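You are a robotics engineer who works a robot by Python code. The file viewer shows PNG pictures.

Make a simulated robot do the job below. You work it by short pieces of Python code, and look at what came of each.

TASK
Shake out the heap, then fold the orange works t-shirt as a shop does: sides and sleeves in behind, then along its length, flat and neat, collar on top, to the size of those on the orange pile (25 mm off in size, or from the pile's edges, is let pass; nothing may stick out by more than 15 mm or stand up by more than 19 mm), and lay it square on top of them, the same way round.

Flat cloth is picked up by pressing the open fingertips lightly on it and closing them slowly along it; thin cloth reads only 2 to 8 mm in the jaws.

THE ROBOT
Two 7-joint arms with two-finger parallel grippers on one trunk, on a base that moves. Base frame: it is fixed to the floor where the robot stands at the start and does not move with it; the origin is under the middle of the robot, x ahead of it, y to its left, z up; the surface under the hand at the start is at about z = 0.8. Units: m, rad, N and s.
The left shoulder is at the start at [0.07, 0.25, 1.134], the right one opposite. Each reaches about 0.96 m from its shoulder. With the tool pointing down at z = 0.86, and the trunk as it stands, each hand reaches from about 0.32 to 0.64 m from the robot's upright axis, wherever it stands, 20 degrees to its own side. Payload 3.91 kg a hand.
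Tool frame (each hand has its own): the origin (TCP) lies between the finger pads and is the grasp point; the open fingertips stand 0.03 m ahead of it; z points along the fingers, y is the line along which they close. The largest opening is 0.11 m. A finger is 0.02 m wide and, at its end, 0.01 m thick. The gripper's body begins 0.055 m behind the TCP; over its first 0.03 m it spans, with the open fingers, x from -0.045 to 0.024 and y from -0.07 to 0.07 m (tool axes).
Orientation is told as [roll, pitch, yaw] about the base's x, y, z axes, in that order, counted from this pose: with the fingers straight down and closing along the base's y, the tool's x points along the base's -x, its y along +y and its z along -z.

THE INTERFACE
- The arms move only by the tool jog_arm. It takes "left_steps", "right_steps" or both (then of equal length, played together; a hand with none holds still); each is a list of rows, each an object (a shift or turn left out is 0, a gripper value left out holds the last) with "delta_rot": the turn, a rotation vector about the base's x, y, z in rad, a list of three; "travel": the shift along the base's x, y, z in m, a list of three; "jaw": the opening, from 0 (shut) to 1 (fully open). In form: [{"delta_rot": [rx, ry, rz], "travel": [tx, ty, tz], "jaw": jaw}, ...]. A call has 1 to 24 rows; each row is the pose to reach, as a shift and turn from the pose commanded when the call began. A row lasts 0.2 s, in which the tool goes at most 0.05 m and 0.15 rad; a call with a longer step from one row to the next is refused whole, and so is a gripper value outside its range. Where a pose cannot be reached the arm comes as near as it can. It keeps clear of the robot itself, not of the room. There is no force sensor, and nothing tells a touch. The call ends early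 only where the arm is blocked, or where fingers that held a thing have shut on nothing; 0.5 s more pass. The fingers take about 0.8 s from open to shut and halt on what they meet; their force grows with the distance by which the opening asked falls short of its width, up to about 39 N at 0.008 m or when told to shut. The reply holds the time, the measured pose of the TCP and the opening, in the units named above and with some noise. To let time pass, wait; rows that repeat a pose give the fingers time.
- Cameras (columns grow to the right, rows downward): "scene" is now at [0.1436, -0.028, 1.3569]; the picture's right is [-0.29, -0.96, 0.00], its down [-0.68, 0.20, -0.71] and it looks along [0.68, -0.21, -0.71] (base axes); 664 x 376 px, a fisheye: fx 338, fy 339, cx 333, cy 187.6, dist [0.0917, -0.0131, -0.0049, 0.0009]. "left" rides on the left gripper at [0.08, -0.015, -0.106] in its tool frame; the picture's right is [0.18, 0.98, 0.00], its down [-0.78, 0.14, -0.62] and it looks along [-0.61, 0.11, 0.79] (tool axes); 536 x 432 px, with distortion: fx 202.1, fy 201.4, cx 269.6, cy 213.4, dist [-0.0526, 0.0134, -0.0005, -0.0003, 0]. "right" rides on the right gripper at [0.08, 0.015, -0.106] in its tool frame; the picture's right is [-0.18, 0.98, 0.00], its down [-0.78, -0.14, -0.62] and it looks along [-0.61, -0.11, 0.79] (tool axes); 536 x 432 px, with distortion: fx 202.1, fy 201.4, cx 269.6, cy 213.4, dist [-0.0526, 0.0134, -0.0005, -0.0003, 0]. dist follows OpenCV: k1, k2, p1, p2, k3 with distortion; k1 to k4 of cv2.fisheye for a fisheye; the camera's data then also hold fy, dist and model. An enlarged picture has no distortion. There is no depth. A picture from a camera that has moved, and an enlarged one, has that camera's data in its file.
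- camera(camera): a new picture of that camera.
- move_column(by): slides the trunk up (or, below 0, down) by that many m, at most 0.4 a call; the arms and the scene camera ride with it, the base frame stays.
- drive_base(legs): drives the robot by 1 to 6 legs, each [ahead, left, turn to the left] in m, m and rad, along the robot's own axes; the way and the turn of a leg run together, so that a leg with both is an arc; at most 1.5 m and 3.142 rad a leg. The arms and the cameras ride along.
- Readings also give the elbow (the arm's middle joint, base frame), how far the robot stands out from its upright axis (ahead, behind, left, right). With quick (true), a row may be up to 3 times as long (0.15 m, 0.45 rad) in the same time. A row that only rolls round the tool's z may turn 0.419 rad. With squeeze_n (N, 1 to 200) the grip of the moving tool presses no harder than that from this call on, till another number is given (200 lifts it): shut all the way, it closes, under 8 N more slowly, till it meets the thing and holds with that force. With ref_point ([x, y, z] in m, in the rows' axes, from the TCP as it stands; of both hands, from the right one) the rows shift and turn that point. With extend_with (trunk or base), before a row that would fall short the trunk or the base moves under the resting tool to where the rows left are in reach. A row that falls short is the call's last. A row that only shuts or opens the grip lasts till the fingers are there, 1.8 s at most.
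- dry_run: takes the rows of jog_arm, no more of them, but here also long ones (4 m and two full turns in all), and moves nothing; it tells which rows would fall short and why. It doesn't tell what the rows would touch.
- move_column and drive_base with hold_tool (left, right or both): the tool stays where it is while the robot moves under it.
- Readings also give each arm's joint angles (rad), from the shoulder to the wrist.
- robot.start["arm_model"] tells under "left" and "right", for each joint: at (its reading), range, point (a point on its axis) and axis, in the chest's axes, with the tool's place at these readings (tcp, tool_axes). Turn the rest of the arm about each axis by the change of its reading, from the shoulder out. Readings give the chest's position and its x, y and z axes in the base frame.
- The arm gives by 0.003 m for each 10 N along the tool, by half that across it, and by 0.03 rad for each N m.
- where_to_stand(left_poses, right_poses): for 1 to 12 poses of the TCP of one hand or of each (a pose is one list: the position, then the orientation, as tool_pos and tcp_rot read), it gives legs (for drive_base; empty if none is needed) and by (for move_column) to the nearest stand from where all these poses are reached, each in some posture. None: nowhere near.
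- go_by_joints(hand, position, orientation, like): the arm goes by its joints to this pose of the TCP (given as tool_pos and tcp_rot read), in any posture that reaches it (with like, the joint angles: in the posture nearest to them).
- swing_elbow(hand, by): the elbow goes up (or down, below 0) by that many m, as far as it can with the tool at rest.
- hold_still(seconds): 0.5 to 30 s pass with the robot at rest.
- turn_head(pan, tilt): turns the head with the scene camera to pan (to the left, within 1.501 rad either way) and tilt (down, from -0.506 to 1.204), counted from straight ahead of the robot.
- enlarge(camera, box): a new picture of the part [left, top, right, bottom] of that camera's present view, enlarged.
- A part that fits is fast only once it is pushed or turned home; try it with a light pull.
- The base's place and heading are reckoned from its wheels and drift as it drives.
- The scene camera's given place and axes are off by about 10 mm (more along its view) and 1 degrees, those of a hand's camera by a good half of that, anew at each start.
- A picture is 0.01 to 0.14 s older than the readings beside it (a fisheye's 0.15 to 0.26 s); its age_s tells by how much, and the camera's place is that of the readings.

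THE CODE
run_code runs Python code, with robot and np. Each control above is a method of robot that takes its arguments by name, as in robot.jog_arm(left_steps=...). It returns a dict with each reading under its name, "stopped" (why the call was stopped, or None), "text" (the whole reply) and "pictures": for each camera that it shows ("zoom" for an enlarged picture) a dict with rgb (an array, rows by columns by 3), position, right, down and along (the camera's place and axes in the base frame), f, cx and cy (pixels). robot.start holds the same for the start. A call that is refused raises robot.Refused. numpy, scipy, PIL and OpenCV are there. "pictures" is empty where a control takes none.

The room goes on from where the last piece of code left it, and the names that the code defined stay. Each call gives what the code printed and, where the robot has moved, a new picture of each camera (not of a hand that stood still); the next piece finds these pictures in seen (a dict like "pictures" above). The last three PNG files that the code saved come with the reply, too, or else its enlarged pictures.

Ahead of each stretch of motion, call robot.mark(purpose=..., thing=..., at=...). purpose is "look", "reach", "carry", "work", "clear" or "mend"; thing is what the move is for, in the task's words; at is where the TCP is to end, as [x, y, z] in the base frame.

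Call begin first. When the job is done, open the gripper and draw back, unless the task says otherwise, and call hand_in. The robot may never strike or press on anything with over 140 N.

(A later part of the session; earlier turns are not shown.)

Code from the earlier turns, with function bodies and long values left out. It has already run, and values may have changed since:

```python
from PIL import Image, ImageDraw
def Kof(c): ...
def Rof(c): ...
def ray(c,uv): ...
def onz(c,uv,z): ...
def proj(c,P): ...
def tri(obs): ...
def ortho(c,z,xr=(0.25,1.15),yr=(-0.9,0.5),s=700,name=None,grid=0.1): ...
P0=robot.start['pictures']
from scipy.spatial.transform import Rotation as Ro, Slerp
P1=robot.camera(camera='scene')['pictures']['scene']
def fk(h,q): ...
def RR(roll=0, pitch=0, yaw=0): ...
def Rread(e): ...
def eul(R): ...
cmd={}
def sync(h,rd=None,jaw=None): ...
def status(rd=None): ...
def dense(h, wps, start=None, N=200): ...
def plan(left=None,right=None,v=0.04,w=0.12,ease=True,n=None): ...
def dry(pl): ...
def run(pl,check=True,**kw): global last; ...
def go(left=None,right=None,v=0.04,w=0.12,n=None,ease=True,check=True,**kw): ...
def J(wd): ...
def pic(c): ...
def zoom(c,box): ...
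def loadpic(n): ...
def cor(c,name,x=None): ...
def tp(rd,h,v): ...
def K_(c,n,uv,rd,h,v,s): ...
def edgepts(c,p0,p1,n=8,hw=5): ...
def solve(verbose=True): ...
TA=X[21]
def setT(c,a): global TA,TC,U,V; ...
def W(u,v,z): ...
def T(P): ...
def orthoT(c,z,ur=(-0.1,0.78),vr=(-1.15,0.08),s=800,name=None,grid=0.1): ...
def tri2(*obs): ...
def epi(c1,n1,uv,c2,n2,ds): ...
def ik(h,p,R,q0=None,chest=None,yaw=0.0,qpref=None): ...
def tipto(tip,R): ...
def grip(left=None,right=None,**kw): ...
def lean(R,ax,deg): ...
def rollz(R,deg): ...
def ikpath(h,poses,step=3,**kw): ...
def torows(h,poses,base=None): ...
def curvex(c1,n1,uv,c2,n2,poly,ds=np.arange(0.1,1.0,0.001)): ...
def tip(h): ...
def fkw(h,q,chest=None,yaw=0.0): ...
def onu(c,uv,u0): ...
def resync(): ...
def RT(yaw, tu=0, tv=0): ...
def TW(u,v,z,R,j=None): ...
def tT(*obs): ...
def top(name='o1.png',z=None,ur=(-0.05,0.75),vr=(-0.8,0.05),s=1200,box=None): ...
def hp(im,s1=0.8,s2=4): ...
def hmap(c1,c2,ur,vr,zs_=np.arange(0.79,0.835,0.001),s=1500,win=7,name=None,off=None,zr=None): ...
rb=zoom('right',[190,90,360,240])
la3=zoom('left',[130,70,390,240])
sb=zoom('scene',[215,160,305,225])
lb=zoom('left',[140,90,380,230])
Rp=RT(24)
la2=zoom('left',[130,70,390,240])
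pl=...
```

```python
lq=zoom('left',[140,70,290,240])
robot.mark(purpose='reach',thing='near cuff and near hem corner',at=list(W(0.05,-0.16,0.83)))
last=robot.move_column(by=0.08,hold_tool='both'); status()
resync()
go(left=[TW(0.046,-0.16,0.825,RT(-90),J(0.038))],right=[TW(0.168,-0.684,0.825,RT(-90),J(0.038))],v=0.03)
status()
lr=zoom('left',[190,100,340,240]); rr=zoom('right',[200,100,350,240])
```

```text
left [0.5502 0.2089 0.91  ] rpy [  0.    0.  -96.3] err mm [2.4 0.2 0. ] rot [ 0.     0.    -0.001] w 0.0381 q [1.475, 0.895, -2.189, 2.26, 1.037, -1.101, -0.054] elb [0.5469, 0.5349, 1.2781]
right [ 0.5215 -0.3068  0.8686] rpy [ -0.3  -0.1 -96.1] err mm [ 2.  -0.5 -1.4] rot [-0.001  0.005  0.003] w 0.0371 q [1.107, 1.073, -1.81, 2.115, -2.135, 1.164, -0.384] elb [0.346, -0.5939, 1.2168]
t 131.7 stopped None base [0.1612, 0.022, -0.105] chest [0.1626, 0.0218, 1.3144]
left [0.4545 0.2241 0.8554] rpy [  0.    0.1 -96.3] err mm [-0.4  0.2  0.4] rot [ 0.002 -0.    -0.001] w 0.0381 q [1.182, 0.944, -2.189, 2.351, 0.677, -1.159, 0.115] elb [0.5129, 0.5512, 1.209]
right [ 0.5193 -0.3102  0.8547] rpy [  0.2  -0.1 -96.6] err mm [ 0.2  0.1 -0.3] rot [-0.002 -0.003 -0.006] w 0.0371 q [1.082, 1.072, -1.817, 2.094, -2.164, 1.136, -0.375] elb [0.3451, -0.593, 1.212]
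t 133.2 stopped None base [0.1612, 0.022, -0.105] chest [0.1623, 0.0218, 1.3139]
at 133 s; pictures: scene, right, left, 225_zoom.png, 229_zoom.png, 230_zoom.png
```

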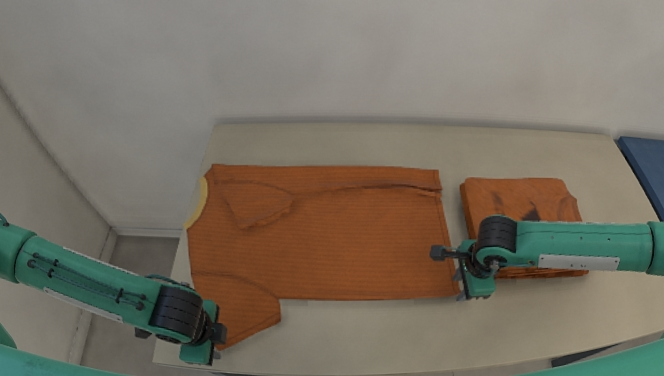

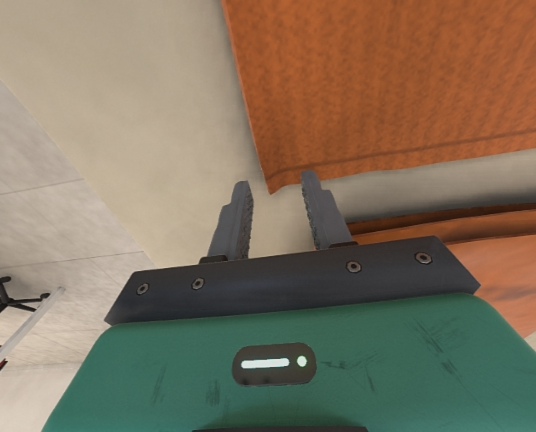

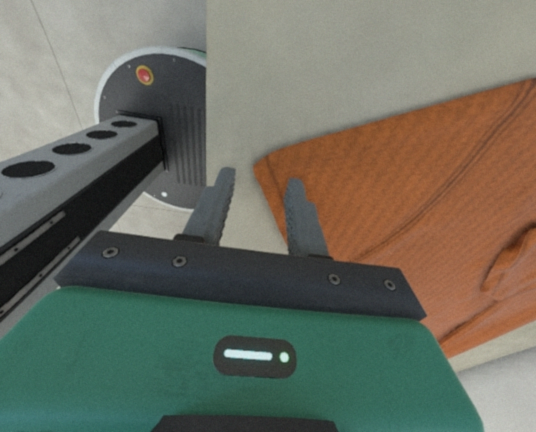

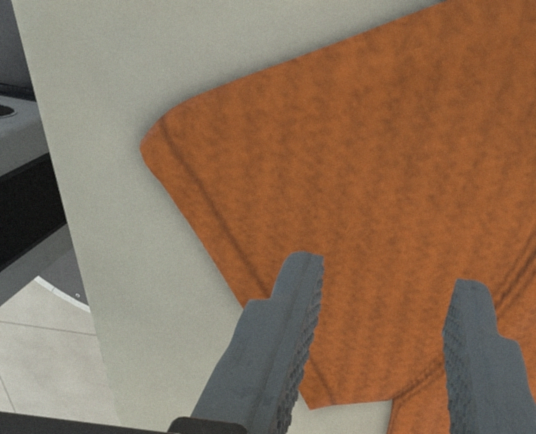

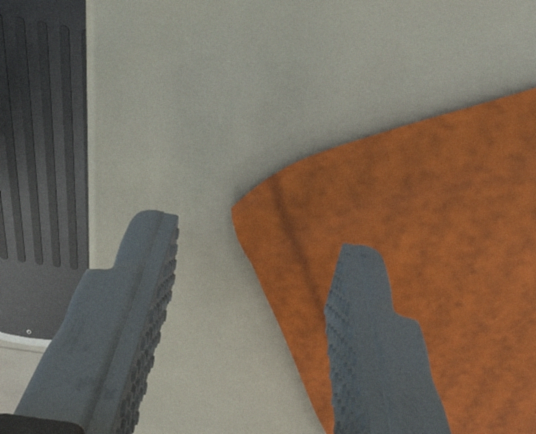

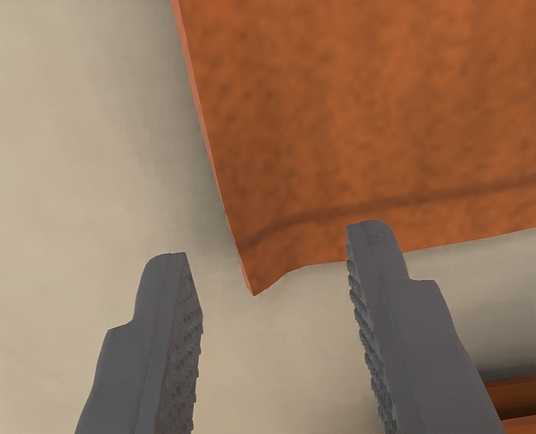

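```python
print('cuff tip',tT((lq,'left',(140,149)),(lr,'left',(232,209))),tT((lq,'left',(161,119)),(lr,'left',(273,175))))
print('hem corner',tT((rb,'right',(251,290)),(rr,'right',(254,295))))
c=cor(rr,'right')
for z in (0.80,0.81): print(z,np.round(T(onz(c,[(254,295),(300,268),(225,210),(174,0),(420,248)],z)),4))
c=cor(lr,'left'); print(np.round(T(onz(c,[(232,209),(88,100),(420,120)],0.8)),4))
```

```text
cuff tip (array([ 0.0379, -0.1608,  0.7975]), [[1.1, -3.6], [-2.1, 5.1]]) (array([ 0.0477, -0.1481,  0.7981]), [[0.6, -2.3], [-1.3, 3.2]])
hem corner (array([ 0.1651, -0.6865,  0.8273]), [[0.1, -0.0], [-0.1, 0.0]])
0.8 [[ 0.1621 -0.7036  0.8   ]
 [ 0.1769 -0.6969  0.8   ]
 [ 0.1593 -0.6753  0.8   ]
 [ 0.1585 -0.6244  0.8   ]
 [ 0.2112 -0.6967  0.8   ]]
0.81 [[ 0.1632 -0.6973  0.81  ]
 [ 0.177  -0.6911  0.81  ]
 [ 0.1605 -0.6709  0.81  ]
 [ 0.1598 -0.6233  0.81  ]
 [ 0.2091 -0.6909  0.81  ]]
[[ 3.830e-02 -1.580e-01  8.000e-01]
 [-4.000e-04 -1.357e-01  8.000e-01]
 [ 8.170e-02 -1.256e-01  8.000e-01]]
at 133 s; pictures: none, as the robot has not moved
```

```python
go(left=[TW(0.050,-0.162,0.799,RT(-90),J(0.038))],right=[TW(0.171,-0.683,0.799,RT(-90),J(0.038))],v=0.01)
status()
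lr=zoom('left',[190,100,340,240]); rr=zoom('right',[200,100,350,240])
```

```text
left [0.4573 0.2213 0.8309] rpy [  0.1   0.1 -96.3] err mm [-1.4 -0.2  1.9] rot [ 0.002 -0.002 -0.001] w 0.0381 q [1.138, 0.911, -2.187, 2.286, 0.651, -1.127, 0.119] elb [0.5171, 0.543, 1.1961]
right [ 0.5221 -0.3093  0.8326] rpy [  0.4  -0.1 -96.6] err mm [-0.1  0.3  3.6] rot [-0.003 -0.007 -0.006] w 0.0371 q [1.045, 1.04, -1.822, 2.04, -2.192, 1.103, -0.375] elb [0.35, -0.587, 1.1999]
t 134.3 stopped None base [0.1612, 0.022, -0.105] chest [0.1608, 0.0221, 1.3141]
at 134 s; pictures: scene, right, left, 234_zoom.png, 235_zoom.png
```

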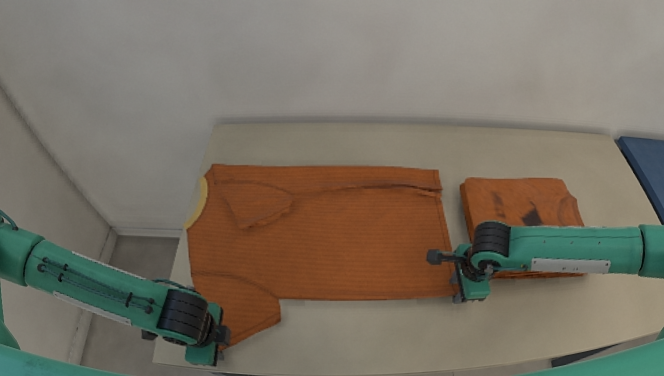

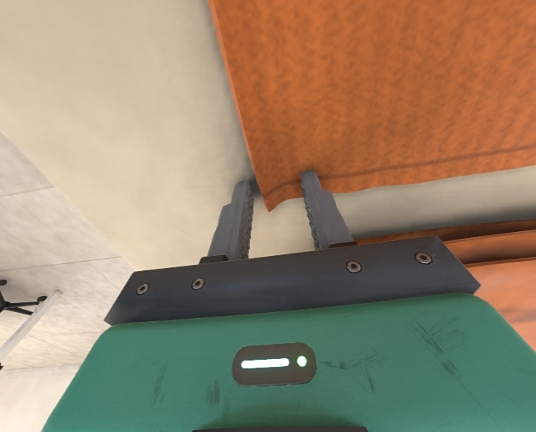

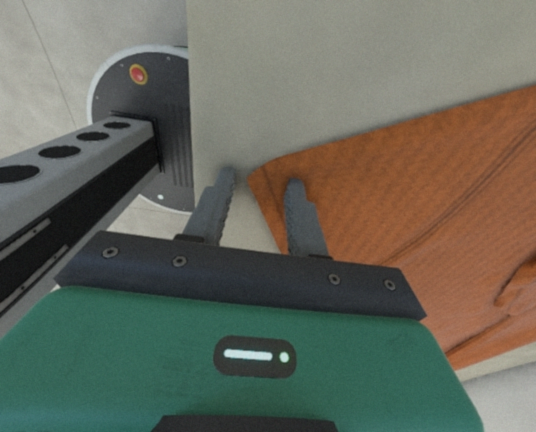

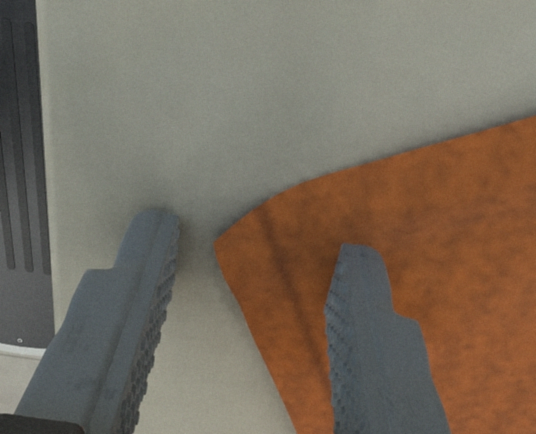

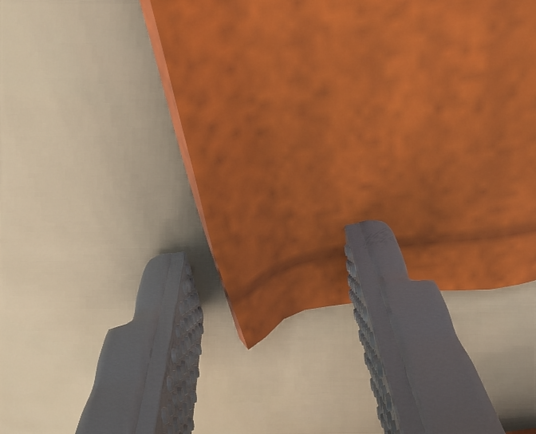

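```python
robot.mark(purpose='work',thing='pinch near cuff and near hem corner',at=list(W(0.064,-0.162,0.83)))
ws=[0.031,0.024,0.017,0.010,0.0]
pl={'left':[(tipto(W(0.050+(0.038-max(w,0.004))*0.4,-0.162,0.7995),RT(-90)),RT(-90),J(w)) for w in ws],
    'right':[(tipto(W(0.171,-0.683,0.8012),RT(-90)),RT(-90),J(w)) for w in ws]}
run(pl,check=False); status()
lr=zoom('left',[190,100,340,240]); rr=zoom('right',[200,100,350,240])
Image.fromarray(np.hstack([lr['rgb'],rr['rgb']])).save('t1.png')
zs=top(ur=(0.0,0.66),vr=(-0.76,0.02),s=1400)
```

```text
left [0.4711 0.2191 0.8312] rpy [  0.   -0.2 -96.4] err mm [-1.1 -0.9  1.7] rot [-0.004  0.    -0.003] w 0.0026 q [1.155, 0.909, -2.173, 2.264, 0.691, -1.11, 0.086] elb [0.5198, 0.542, 1.199]
right [ 0.5228 -0.3097  0.8327] rpy [  0.1  -0.1 -96.6] err mm [ 0.6 -0.1  1.5] rot [-0.001 -0.002 -0.006] w 0.0029 q [1.047, 1.04, -1.819, 2.04, -2.185, 1.105, -0.379] elb [0.3509, -0.5871, 1.2001]
t 135.7 stopped None base [0.1612, 0.022, -0.105] chest [0.1612, 0.0218, 1.3137]
at 136 s; pictures: scene, right, left, t1.png, o1.png
```

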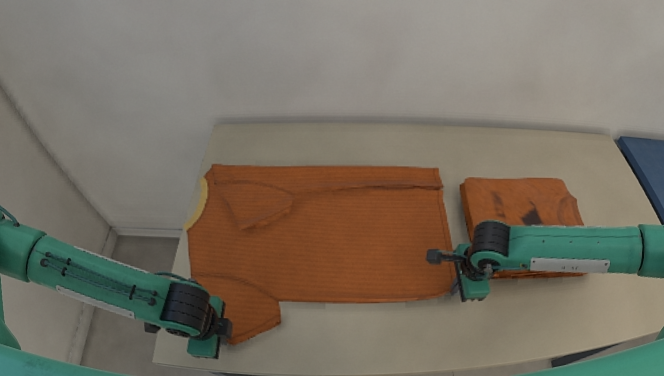

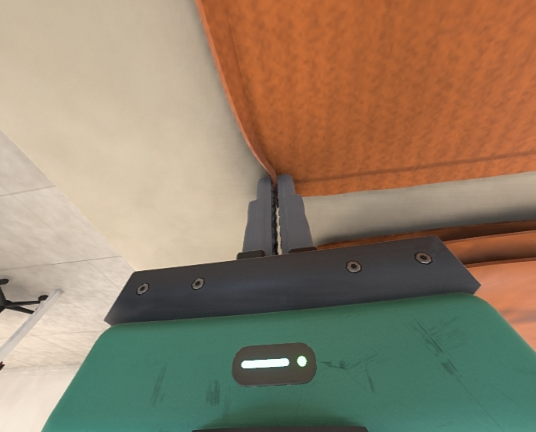

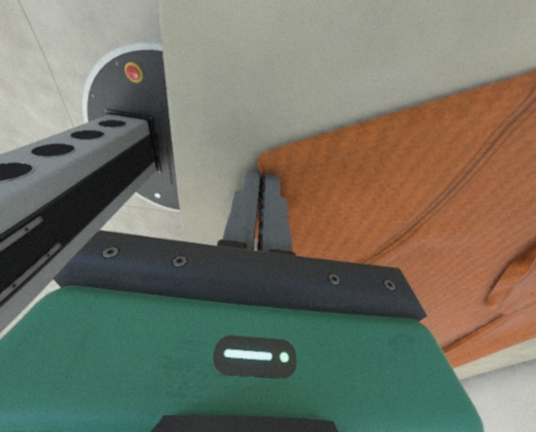

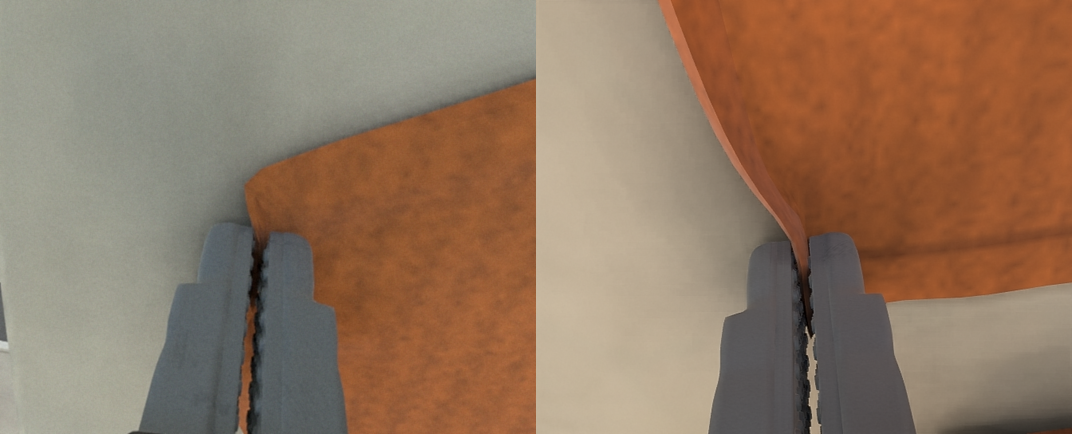

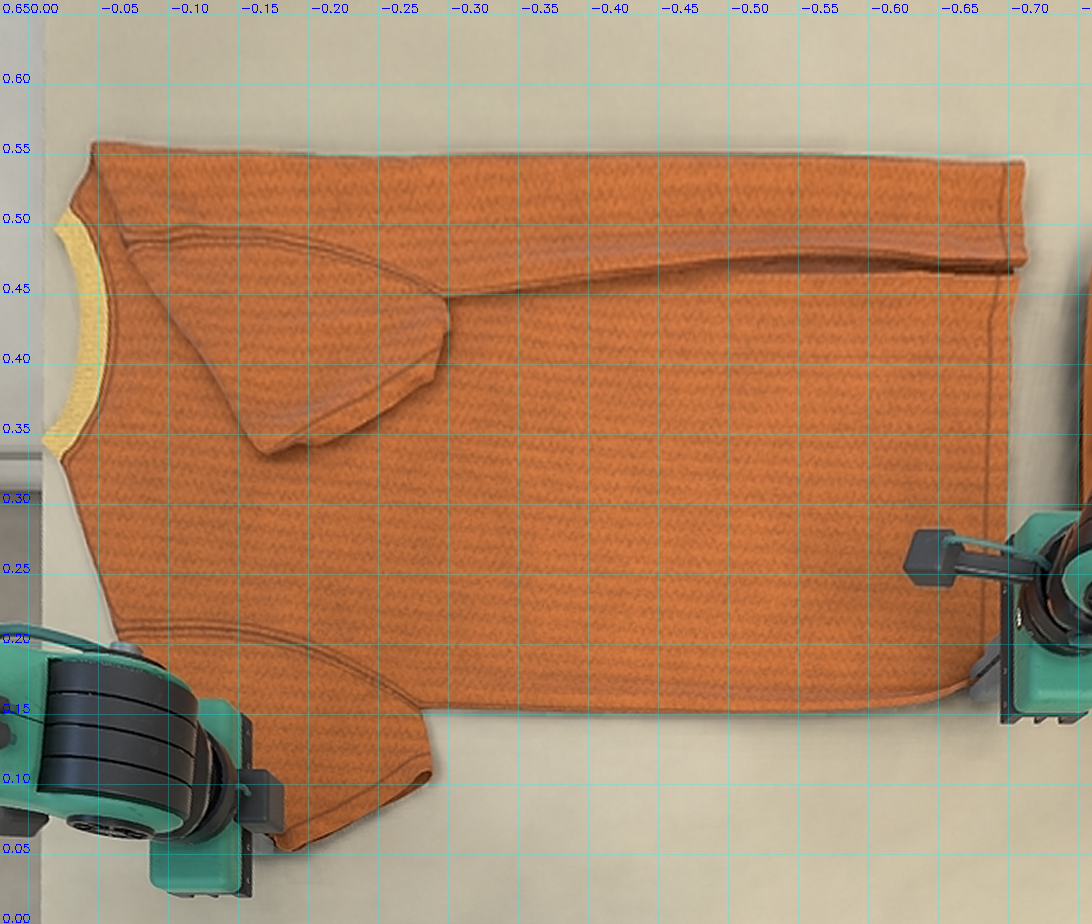

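```python
robot.mark(purpose='work',thing='fold the near side and sleeve in',at=list(W(0.49,-0.162,0.845)))
go(left=[TW(0.064,-0.162,0.812,RT(-90))],right=[TW(0.158,-0.685,0.81,RT(-90))],v=0.01)
zs=top(ur=(0.0,0.66),vr=(-0.76,0.02),s=1400)
sa=zoom('scene',[335,155,455,215])
Image.fromarray(sa['rgb']).resize((1000,1000),Image.BICUBIC).crop((0,200,1000,800)).save('t2.png')
```

```text
at 137 s; pictures: scene, right, left, o1.png, t2.png
```

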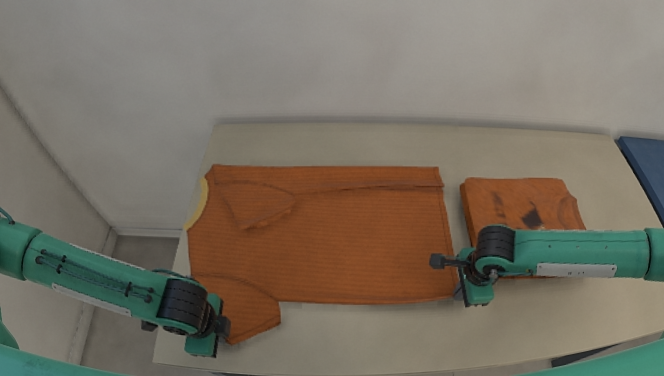

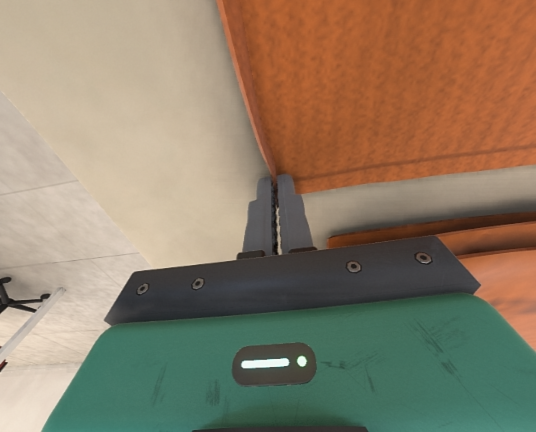

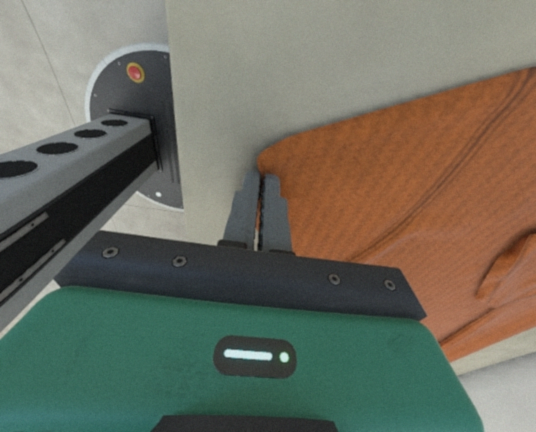

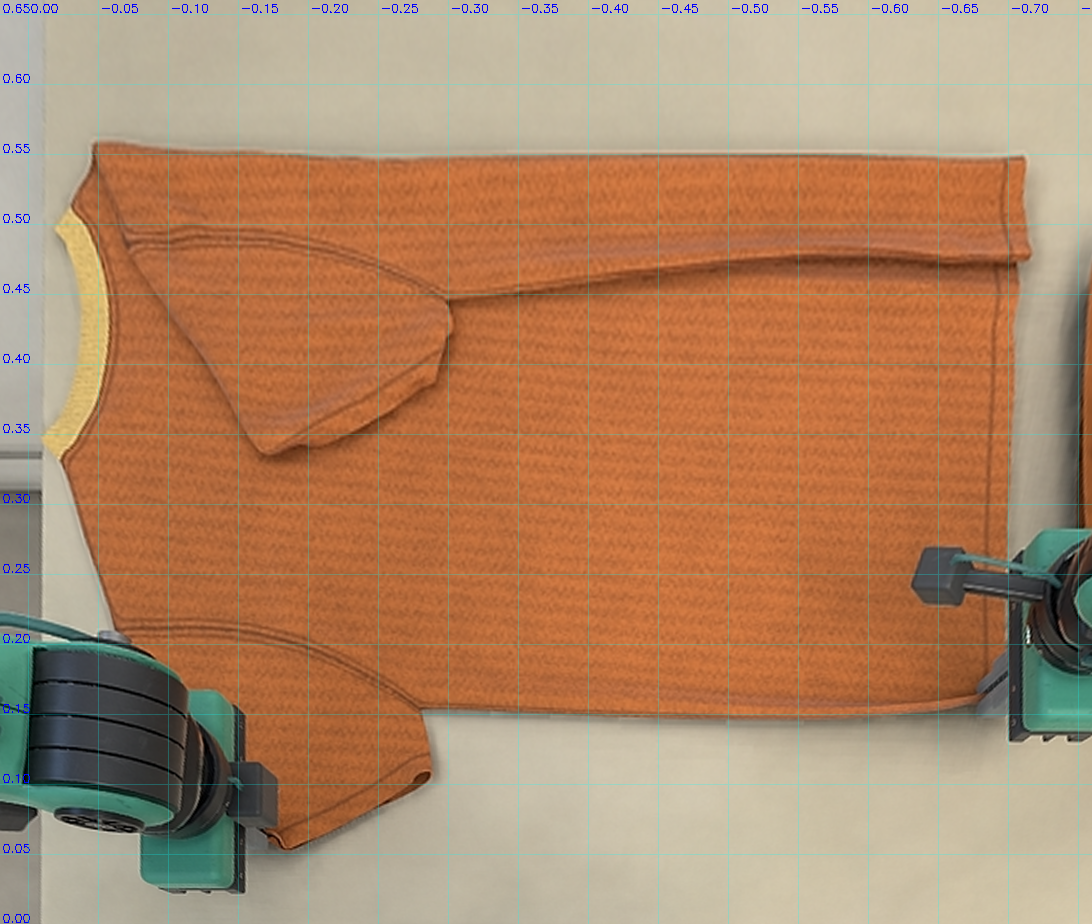

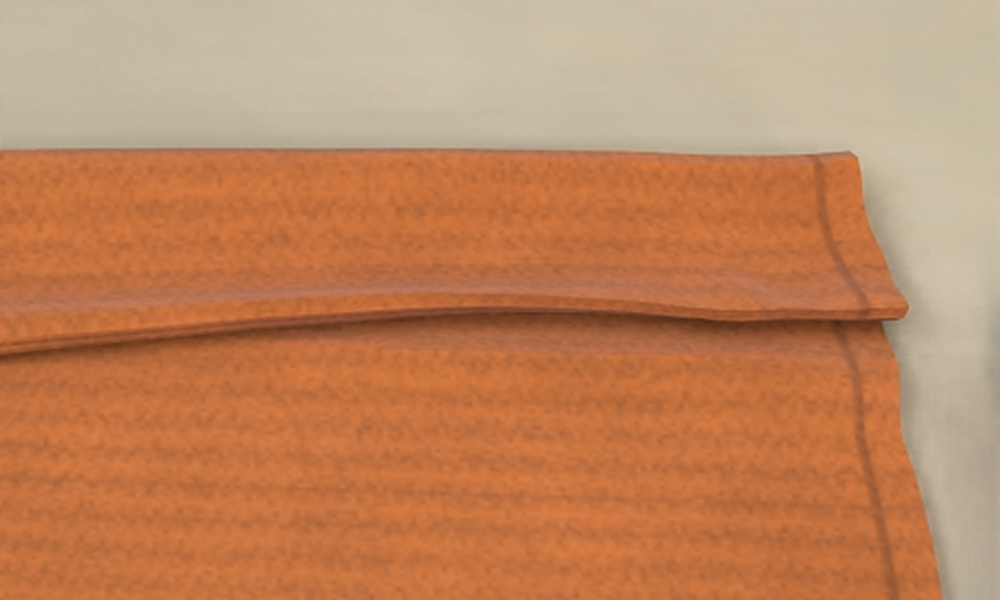

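```python
Lw=[TW(0.14,-0.162,0.905,RT(-90,0)),TW(0.27,-0.162,0.985,RT(-90,-5)),TW(0.39,-0.163,0.93,RT(-90,-10)),TW(0.445,-0.163,0.86,RT(-90,-12)),TW(0.462,-0.163,0.826,RT(-90,-12))]
Rw=[TW(0.195,-0.685,0.855,RT(-90,0)),TW(0.265,-0.685,0.892,RT(-90,-10)),TW(0.325,-0.685,0.868,RT(-90,-22)),TW(0.355,-0.685,0.838,RT(-90,-30)),TW(0.366,-0.685,0.821,RT(-90,-32))]
pl=plan(left=Lw,right=Rw,v=0.03); print(len(pl['left']))
run(pl); status()
zs=top(ur=(0.1,0.66),vr=(-0.76,0.02),s=1400)
```

```text
20
left [0.874  0.1751 0.8549] rpy [-11.9   0.  -96.3] err mm [-0.3  0.2 -0.4] rot [-0.    -0.001 -0.001] w 0.0026 q [1.311, 0.382, -1.881, 0.894, 1.742, -1.279, -1.077] elb [0.6321, 0.354, 1.2099]
right [ 0.7322 -0.3343  0.8464] rpy [-31.6   0.2 -96.2] err mm [ 0.6  0.3 -0. ] rot [ 0.002 -0.008  0.001] w 0.0029 q [1.183, 0.513, -1.7, 0.953, -1.426, 1.611, -1.14] elb [0.5101, -0.448, 1.176]
t 142.4 stopped None base [0.1612, 0.022, -0.105] chest [0.1649, 0.0212, 1.3129]
at 142 s; pictures: scene, right, left, o1.png
```

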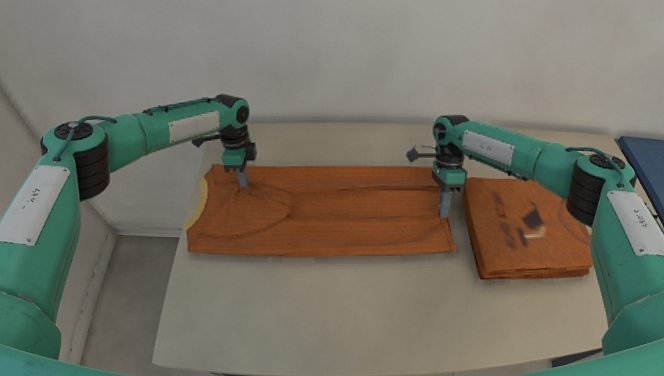

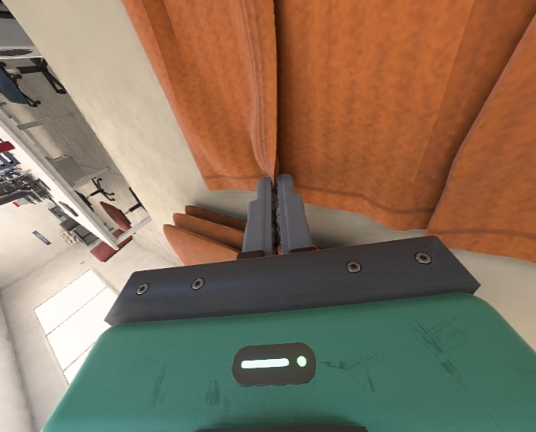

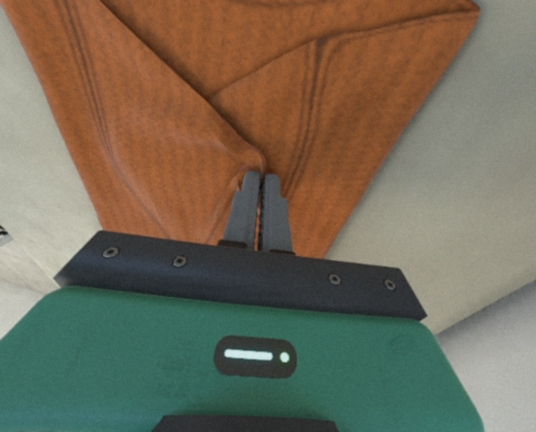

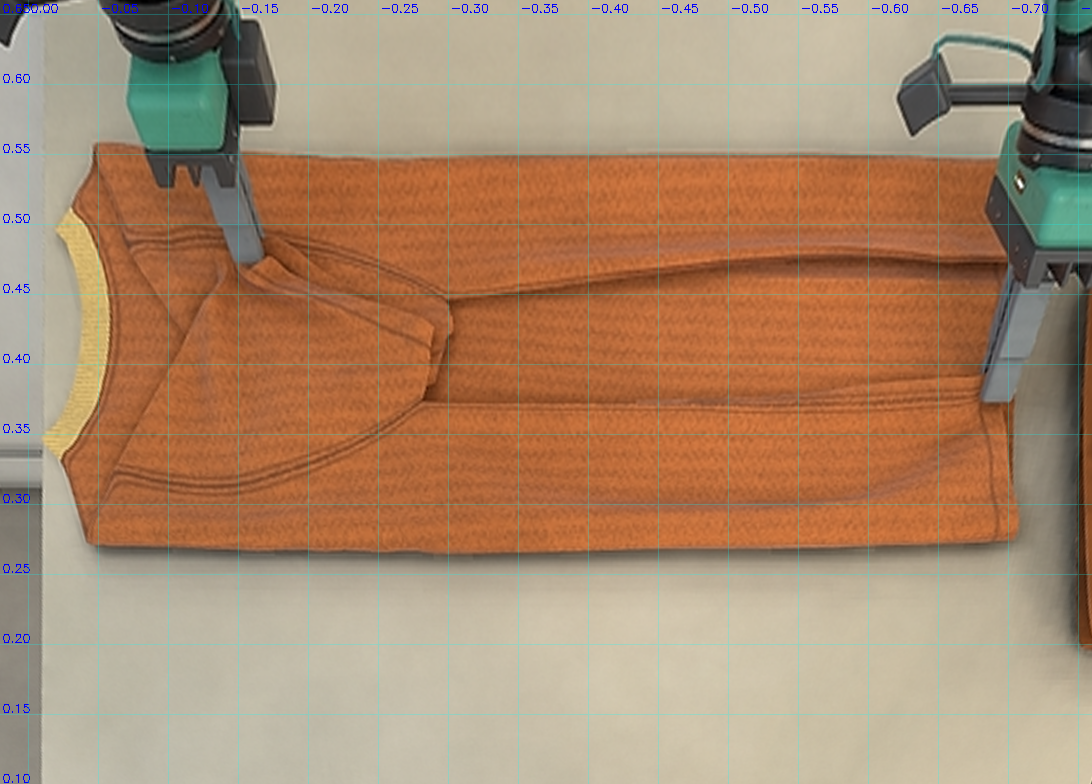

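```python
go(left=[TW(0.474,-0.163,0.822,RT(-90,-12))],right=[TW(0.369,-0.685,0.819,RT(-90,-32))],v=0.012)
robot.mark(purpose='clear',thing='near side of the t-shirt',at=list(W(0.48,-0.2,0.95)))
pL,RL,_=cmd['left'];pR,RRr,_=cmd['right']
run({'left':[(pL+[0,0,0.002],RL,J(0.016))],'right':[(pR+[0,0,0.004],RRr,J(0.016))]},check=False)
pl=plan(left=[(pL+[0,0,0.012]+U*0.025,RL,J(0.018)),TW(0.50,-0.20,0.91,RT(-90,5),J(0.02))],
        right=[(pR+[0,0,0.014]+U*0.03,RRr,J(0.018)),TW(0.44,-0.66,0.89,RT(-90,0),J(0.03))],v=0.03)
run(pl); status()
zs=top(ur=(0.1,0.66),vr=(-0.76,0.02),s=1400)
```

```text
left [0.8989 0.1343 0.9395] rpy [  5.    0.2 -96.4] err mm [-0.4 -0.7 -0.4] rot [ 0.004 -0.001 -0.002] w 0.0186 q [1.475, 0.452, -1.92, 1.19, 1.564, -1.112, -0.803] elb [0.6358, 0.38, 1.274]
right [ 0.7927 -0.316   0.9201] rpy [  0.3   0.  -96.6] err mm [0.6 0.1 0.1] rot [-0.001 -0.005 -0.006] w 0.0298 q [1.311, 0.674, -1.686, 1.358, -1.724, 1.251, -0.843] elb [0.487, -0.5, 1.2299]
t 146.2 stopped None base [0.1612, 0.022, -0.105] chest [0.1651, 0.0211, 1.3152]
at 146 s; pictures: scene, right, left, o1.png
```

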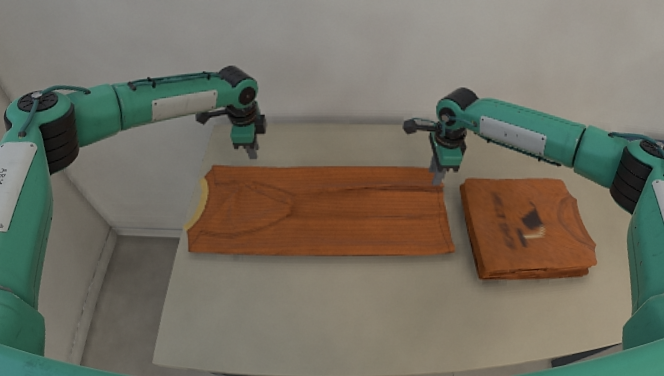

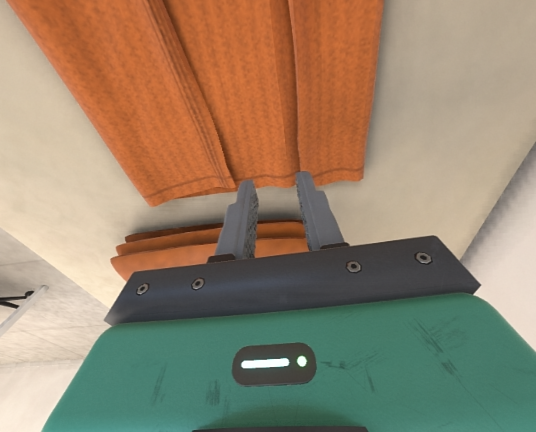

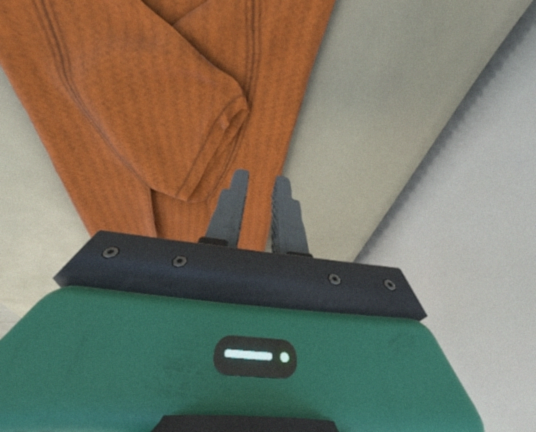

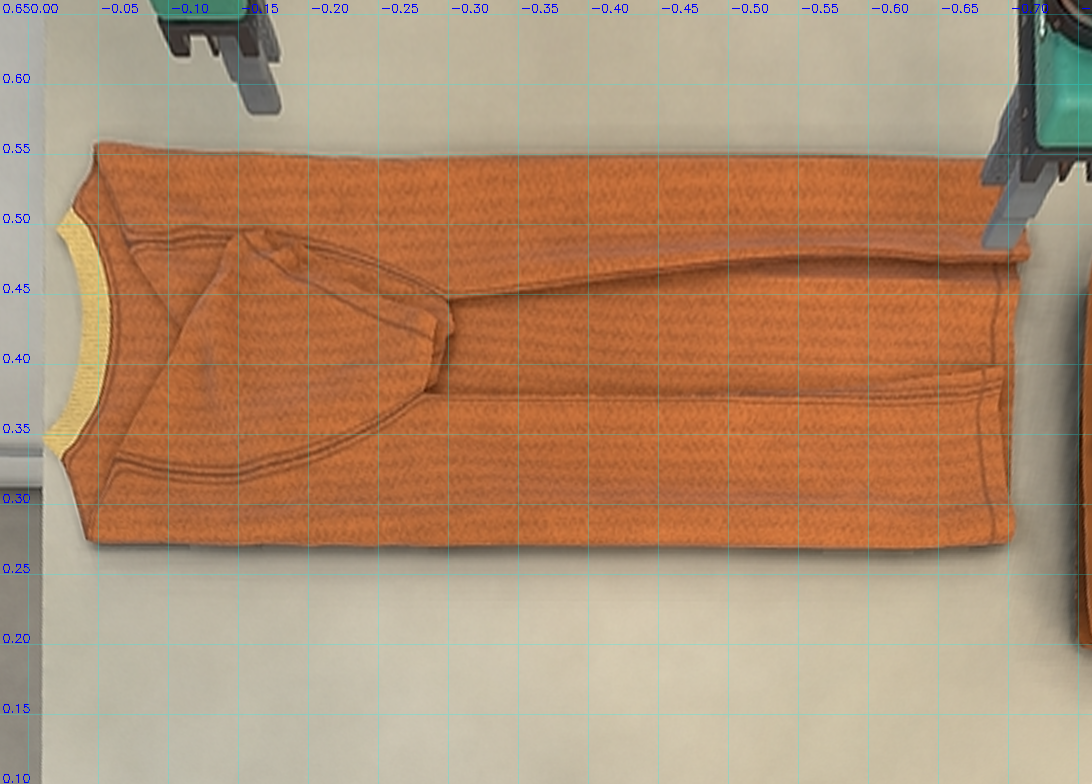

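```python
sa=zoom('scene',[335,155,470,265]); ra=zoom('right',[40,0,400,220])
Z,Q=hmap(cor(sa,'scene'),cor(ra,'right'),(0.25,0.57),(-0.73,-0.50),s=2000,win=6,name='t1.png',zs_=np.arange(0.79,0.835,0.001))
sb=zoom('scene',[180,155,320,265]); lb=zoom('left',[0,0,340,240])
Z,Q=hmap(cor(sb,'scene'),cor(lb,'left'),(0.25,0.57),(-0.36,-0.05),s=2000,win=6,name='t2.png',zs_=np.arange(0.79,0.835,0.001))
Image.fromarray(np.hstack([ra['rgb'],lb['rgb']])).save('t3.png')
```

```text
off -0.002 parallax [-0.88  0.15] meanQ 0.51736397
off 0.003 parallax [-1.   -0.62] meanQ 0.4687976
at 146 s; pictures: t1.png, t2.png, t3.png
```

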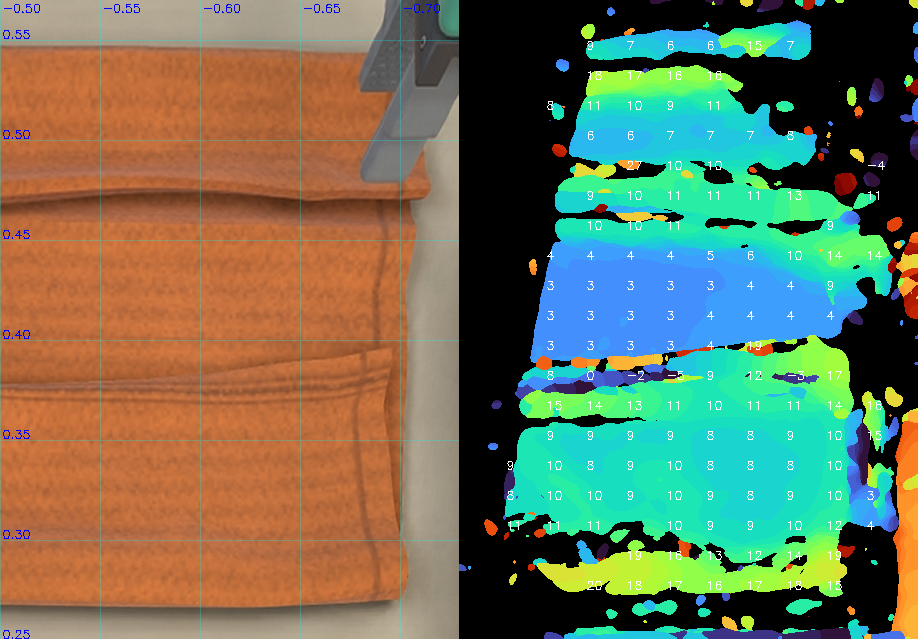

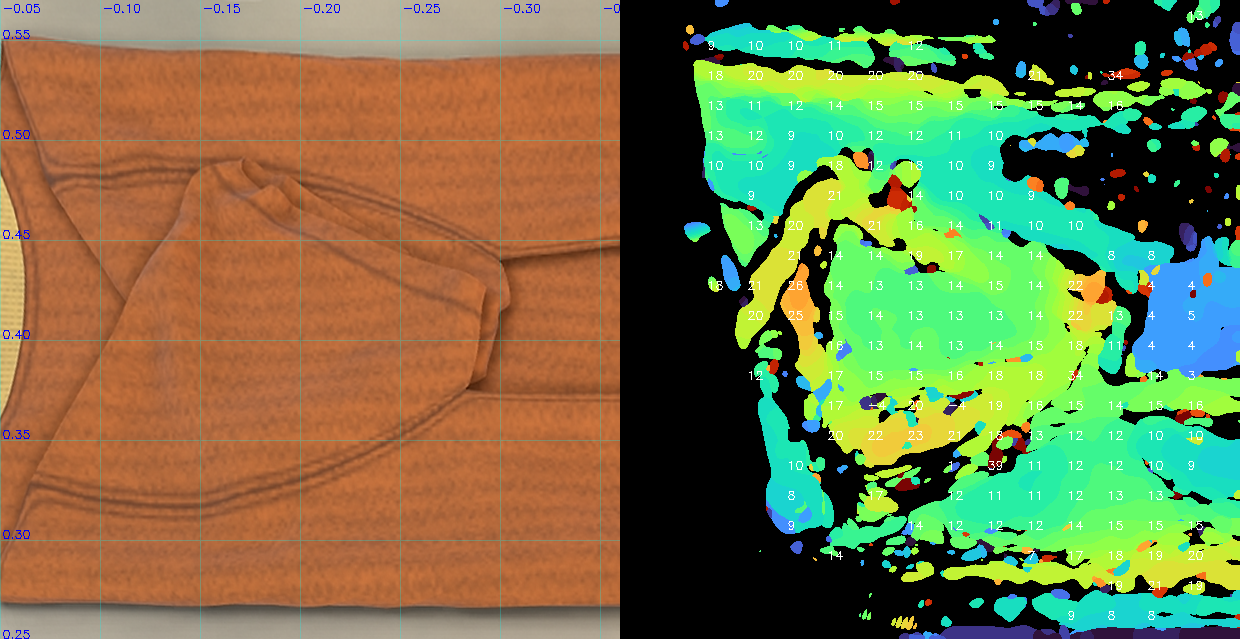

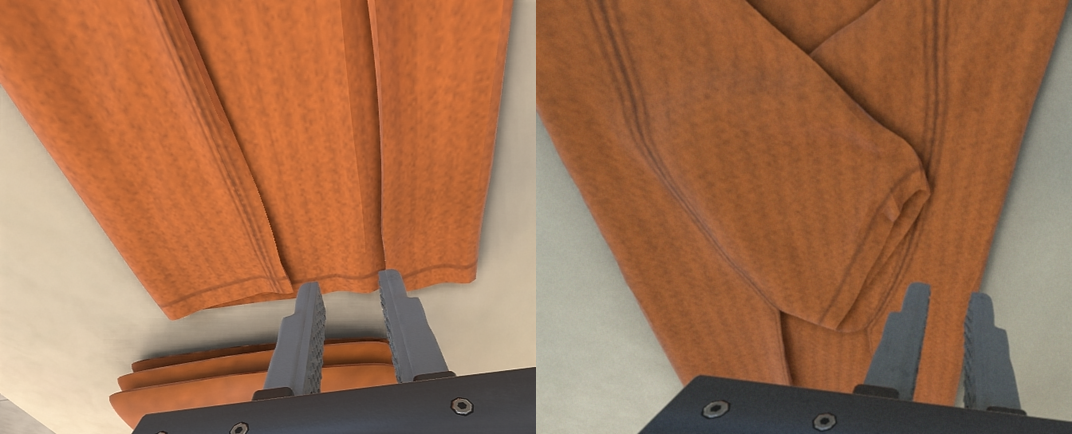

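```python
print('legs',np.round(T(onz(cor(P1,'scene'),[(240,272),(580,246)],0)),3),np.round(T(onz(cor(P0['scene'],'scene'),[(538,335),(556,311)],0)),3))
def segd(a,b,c,d):
    s=np.linspace(0,1,15)[:,None];return np.linalg.norm((a+(b-a)*s)[:,None]-(c+(d-c)*s)[None],axis=2).min()
def both(u0,v0,zc,L,R_,head=0.0,q=None):
    ch=W(u0,v0,zc);yaw=TA+np.radians(head);Rb=Ro.from_euler('z',yaw).as_matrix();o={};pts={}
    for h,w in (('left',L),('right',R_)):
        s=ik(h,w[0],w[1],q0=(q or {}).get(h,[1.45,0.6,-1.8,1.3,1.6,-1.2,0.8] if h=='left' else [1.4,0.6,-1.7,1.4,-1.7,1.2,-2.0]),chest=ch,yaw=yaw);o[h]=s
        a,_,P=fk(h,s[0]);pts[h]=[P[1],P[3],P[5],a]
    d=min(segd(pts['left'][i],pts['left'][i+1],pts['right'][j],pts['right'][j+1]) for i in range(3) for j in range(3))
    return o,round(d,3)
for u0 in (-0.224,-0.18):
  for zc in (1.15,1.25):
    for y in (0.3,0.22,0.1,0,-0.08,-0.15):
        o,d=both(u0,-0.5,zc,TW(0.53,-0.5+y,0.802,RT(0)),TW(0.293,-0.5+y,0.802,RT(0)))
        print(u0,zc,y,'sep',d,'L',o['left'][0],o['left'][1],'R',o['right'][0],o['right'][1])
for v in (-0.053,-0.66,-1.05):
    L=TW(0.53,v,0.802,RT(0));R_=TW(0.293,v,0.802,RT(0))
    print(v,robot.where_to_stand(left_poses=[[*L[0],*eul(L[1])]],right_poses=[[*R_[0],*eul(R_[1])]])['text'])
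```

```text
legs [[ 0.035 -0.052  0.   ]
 [ 0.152 -1.594  0.   ]] [[ 0.04  -1.434  0.   ]
 [ 0.116 -1.592  0.   ]]
-0.224 1.15 0.3 sep 0.123 L [ 1.47  0.52 -1.78  0.96  1.65 -1.32  0.44] 0.0 R [ 1.29 -0.38 -1.57  0.97 -1.85  1.45 -1.78] 13.5
-0.224 1.15 0.22 sep 0.127 L [ 1.48  0.41 -1.78  0.96  1.64 -1.32  0.55] 0.0 R [ 1.4  -0.23 -1.72  1.17 -1.68  1.41 -1.72] 0.0
-0.224 1.15 0.1 sep 0.143 L [ 1.47  0.19 -1.78  0.86  1.64 -1.34  0.67] 0.0 R [ 1.43  0.08 -1.74  1.52 -1.7   1.39 -1.67] 0.0
-0.224 1.15 0 sep 0.146 L [ 1.44 -0.04 -1.76  0.64  1.65 -1.36  0.68] 0.0 R [ 1.44  0.32 -1.75  1.73 -1.73  1.37 -1.71] 0.0
-0.224 1.15 -0.08 sep 0.111 L [ 1.39 -0.38 -1.63  0.12  1.54 -1.4   0.51] 1.9 R [ 1.45  0.51 -1.76  1.84 -1.74  1.36 -1.79] 0.0
-0.224 1.15 -0.15 sep 0.139 L [ 1.38 -0.38 -1.57  0.28  1.45 -1.33  0.67] 21.0 R [ 1.45  0.68 -1.77  1.9  -1.75  1.34 -1.89] 0.0
-0.224 1.25 0.3 sep 0.138 L [ 1.33  0.44 -1.79  0.78  1.64 -1.19  0.36] 0.0 R [ 1.09 -0.38 -1.57  0.88 -2.03  1.34 -1.84] 19.9
-0.224 1.25 0.22 sep 0.128 L [ 1.33  0.33 -1.8   0.79  1.62 -1.2   0.48] 0.0 R [ 1.24 -0.27 -1.8   1.03 -1.78  1.3  -1.78] 0.0
-0.224 1.25 0.1 sep 0.137 L [ 1.32  0.11 -1.8   0.67  1.61 -1.22  0.58] 0.0 R [ 1.28  0.04 -1.81  1.4  -1.83  1.28 -1.71] 0.0
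-0.224 1.25 0 sep 0.124 L [ 1.28 -0.19 -1.78  0.3   1.63 -1.26  0.51] 0.0 R [ 1.29  0.28 -1.82  1.61 -1.86  1.26 -1.74] 0.0
-0.224 1.25 -0.08 sep 0.115 L [ 1.24 -0.38 -1.59  0.1   1.43 -1.22  0.51] 14.5 R [ 1.3   0.47 -1.83  1.72 -1.88  1.24 -1.81] 0.0
-0.224 1.25 -0.15 sep 0.141 L [ 1.23 -0.38 -1.57  0.24  1.36 -1.16  0.65] 33.7 R [ 1.3   0.63 -1.84  1.78 -1.89  1.21 -1.9 ] 0.0
-0.18 1.15 0.3 sep 0.143 L [ 1.5   0.64 -1.81  1.2   1.62 -1.29  0.56] 0.0 R [ 1.26 -0.38 -1.57  1.08 -1.88  1.5  -1.68] 8.6
-0.18 1.15 0.22 sep 0.15 L [ 1.5   0.52 -1.81  1.2   1.61 -1.3   0.69] 0.0 R [ 1.4  -0.22 -1.73  1.31 -1.7   1.41 -1.59] 0.0
-0.18 1.15 0.1 sep 0.172 L [ 1.49  0.3  -1.8   1.12  1.61 -1.31  0.82] 0.0 R [ 1.42  0.09 -1.75  1.65 -1.73  1.4  -1.55] 0.0
-0.18 1.15 0 sep 0.176 L [ 1.47  0.08 -1.79  0.95  1.62 -1.33  0.87] 0.0 R [ 1.43  0.34 -1.76  1.85 -1.76  1.38 -1.59] 0.0
-0.18 1.15 -0.08 sep 0.174 L [ 1.45 -0.13 -1.77  0.71  1.63 -1.36  0.85] 0.0 R [ 1.44  0.54 -1.77  1.97 -1.78  1.37 -1.68] 0.0
-0.18 1.15 -0.15 sep 0.154 L [ 1.37 -0.38 -1.57  0.34  1.44 -1.41  0.74] 2.3 R [ 1.44  0.72 -1.78  2.04 -1.79  1.35 -1.79] 0.0
-0.18 1.25 0.3 sep 0.151 L [ 1.35  0.56 -1.83  1.06  1.59 -1.16  0.51] 0.0 R [ 1.05 -0.38 -1.57  0.98 -2.08  1.4  -1.76] 13.3
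-0.18 1.25 0.22 sep 0.15 L [ 1.35  0.45 -1.83  1.06  1.57 -1.17  0.64] 0.0 R [ 1.24 -0.24 -1.81  1.18 -1.81  1.31 -1.65] 0.0
-0.18 1.25 0.1 sep 0.169 L [ 1.35  0.23 -1.83  0.97  1.56 -1.19  0.77] 0.0 R [ 1.26  0.06 -1.82  1.53 -1.88  1.3  -1.59] 0.0
-0.18 1.25 0 sep 0.172 L [ 1.32  0.01 -1.82  0.77  1.58 -1.22  0.8 ] 0.0 R [ 1.27  0.31 -1.83  1.73 -1.92  1.29 -1.63] 0.0
-0.18 1.25 -0.08 sep 0.155 L [ 1.28 -0.24 -1.81  0.45  1.6  -1.25  0.72] 0.0 R [ 1.28  0.5  -1.84  1.85 -1.95  1.26 -1.7 ] 0.0
-0.18 1.25 -0.15 sep 0.153 L [ 1.22 -0.38 -1.57  0.3   1.34 -1.24  0.71] 14.0 R [ 1.28  0.67 -1.85  1.91 -1.96  1.23 -1.8 ] 0.0
-0.053 legs: [[0.15, 0.0, 0.0], [0.0, 0.0, 0.262]]
by: -0.2
-0.66 legs: [[0.225, -0.225, 0.0]]
by: 0.0
-1.05 legs: [[0.225, -0.45, 0.0], [0.0, 0.0, -0.262]]
by: -0.1
at 146 s; pictures: scene
```

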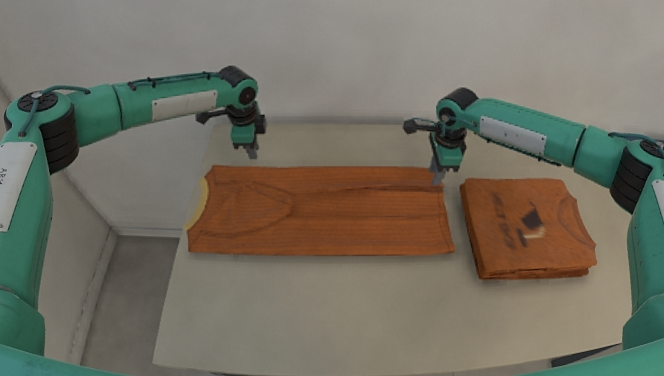

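```python
def axisT(): return T([*last['robot x, y, heading'][:2],0])[0]
def drytest(u0,v0,zc,Lw,Rw):
    a=axisT();d=(a[0]-u0)*U+(a[1]-v0)*V+[0,0,last['chest position'][2]-zc]
    sh=lambda ws:[(w[0]+d,w[1],w[2]) for w in ws]
    return dry(plan(left=sh(Lw),right=sh(Rw)))[:330]
for u0,v0,zc in [(-0.20,-0.285,1.17),(-0.20,-0.285,1.25),(-0.224,-0.26,1.17)]:
    print(u0,v0,zc,drytest(u0,v0,zc,[TW(0.53,-0.053,0.86,RT(0)),TW(0.53,-0.053,0.802,RT(0)),TW(0.53,-0.02,0.81,RT(0))],[TW(0.293,-0.053,0.86,RT(0)),TW(0.293,-0.053,0.802,RT(0)),TW(0.293,-0.02,0.81,RT(0))]))
```

```text
-0.2 -0.285 1.17 every row is in reach
-0.2 -0.285 1.25 every row is in reach
-0.224 -0.26 1.17 every row is in reach
at 146 s; pictures: scene
```

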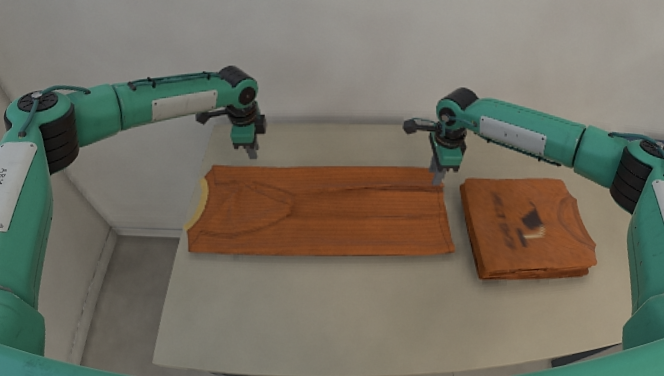

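```python
t=drytest(-0.205,-0.285,1.314,[TW(0.53,-0.053,0.86,RT(0)),TW(0.53,-0.053,0.802,RT(0)),TW(0.53,-0.02,0.81,RT(0))],[TW(0.293,-0.053,0.86,RT(0)),TW(0.293,-0.053,0.802,RT(0)),TW(0.293,-0.02,0.81,RT(0))]);print(t)
def drive_to(u0,v0,hold=None):
    global last
    b=last['robot x, y, heading'];d=(W(u0,v0,0)-[b[0],b[1],0])[:2];c,s=np.cos(b[2]),np.sin(b[2])
    kw={'hold_tool':hold} if hold else {}
    last=robot.drive_base(legs=[[float(c*d[0]+s*d[1]),float(-s*d[0]+c*d[1]),0.0]],**kw); resync()
    print('axis',np.round(axisT(),3),'head',round(np.degrees(last['robot x, y, heading'][2]-TA),1),'stopped',last['stopped'],'tips',np.round(T(tip('left')),3),np.round(T(tip('right')),3))
robot.mark(purpose='reach',thing='both shoulder corners of the t-shirt',at=list(W(0.293,-0.053,0.835)))
if 'every' not in t:
    last=robot.move_column(by=-0.07,hold_tool='both'); resync()
drive_to(-0.205,-0.285)
pl=plan(left=[TW(0.53,-0.06,0.89,RT(-45),J(0.04)),TW(0.53,-0.053,0.85,RT(0),J(0.05))],right=[TW(0.33,-0.25,0.91,RT(-40),J(0.04)),TW(0.293,-0.053,0.85,RT(0),J(0.05))])
run(pl); status()
```

```text
right hand would fall short: row 20 (row 20: the arm would meet the robot's body; short by 0.017 m and 0.0 rad; the last pose is in reach with the trunk moved by -0.05 m; with extend_with the robot looks for a place from which the rows are in reach)
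axis [-0.206 -0.286  0.   ] head 0.0 stopped None tips [[ 0.519 -0.095  0.91 ]] [[ 0.46  -0.555  0.89 ]]
left [0.9484 0.2782 0.8792] rpy [-0.2  0.1 -6.5] err mm [ 0.7  0.7 -0.8] rot [-0.003  0.002 -0.005] w 0.0496 q [1.482, 0.457, -1.916, 1.058, 1.693, -1.194, 0.588] elb [0.667, 0.485, 1.206]
right [0.712  0.3047 0.8801] rpy [ 0.   0.3 -6.4] err mm [-0.1  1.3  0.1] rot [ 0.001  0.005 -0.003] w 0.0499 q [1.34, -0.272, -1.775, 1.157, -1.721, 1.354, -1.672] elb [0.6131, -0.0451, 1.155]
t 153.6 stopped None base [0.1911, 0.1258, -0.109] chest [0.1958, 0.127, 1.2456]
at 154 s; pictures: scene, right, left
```

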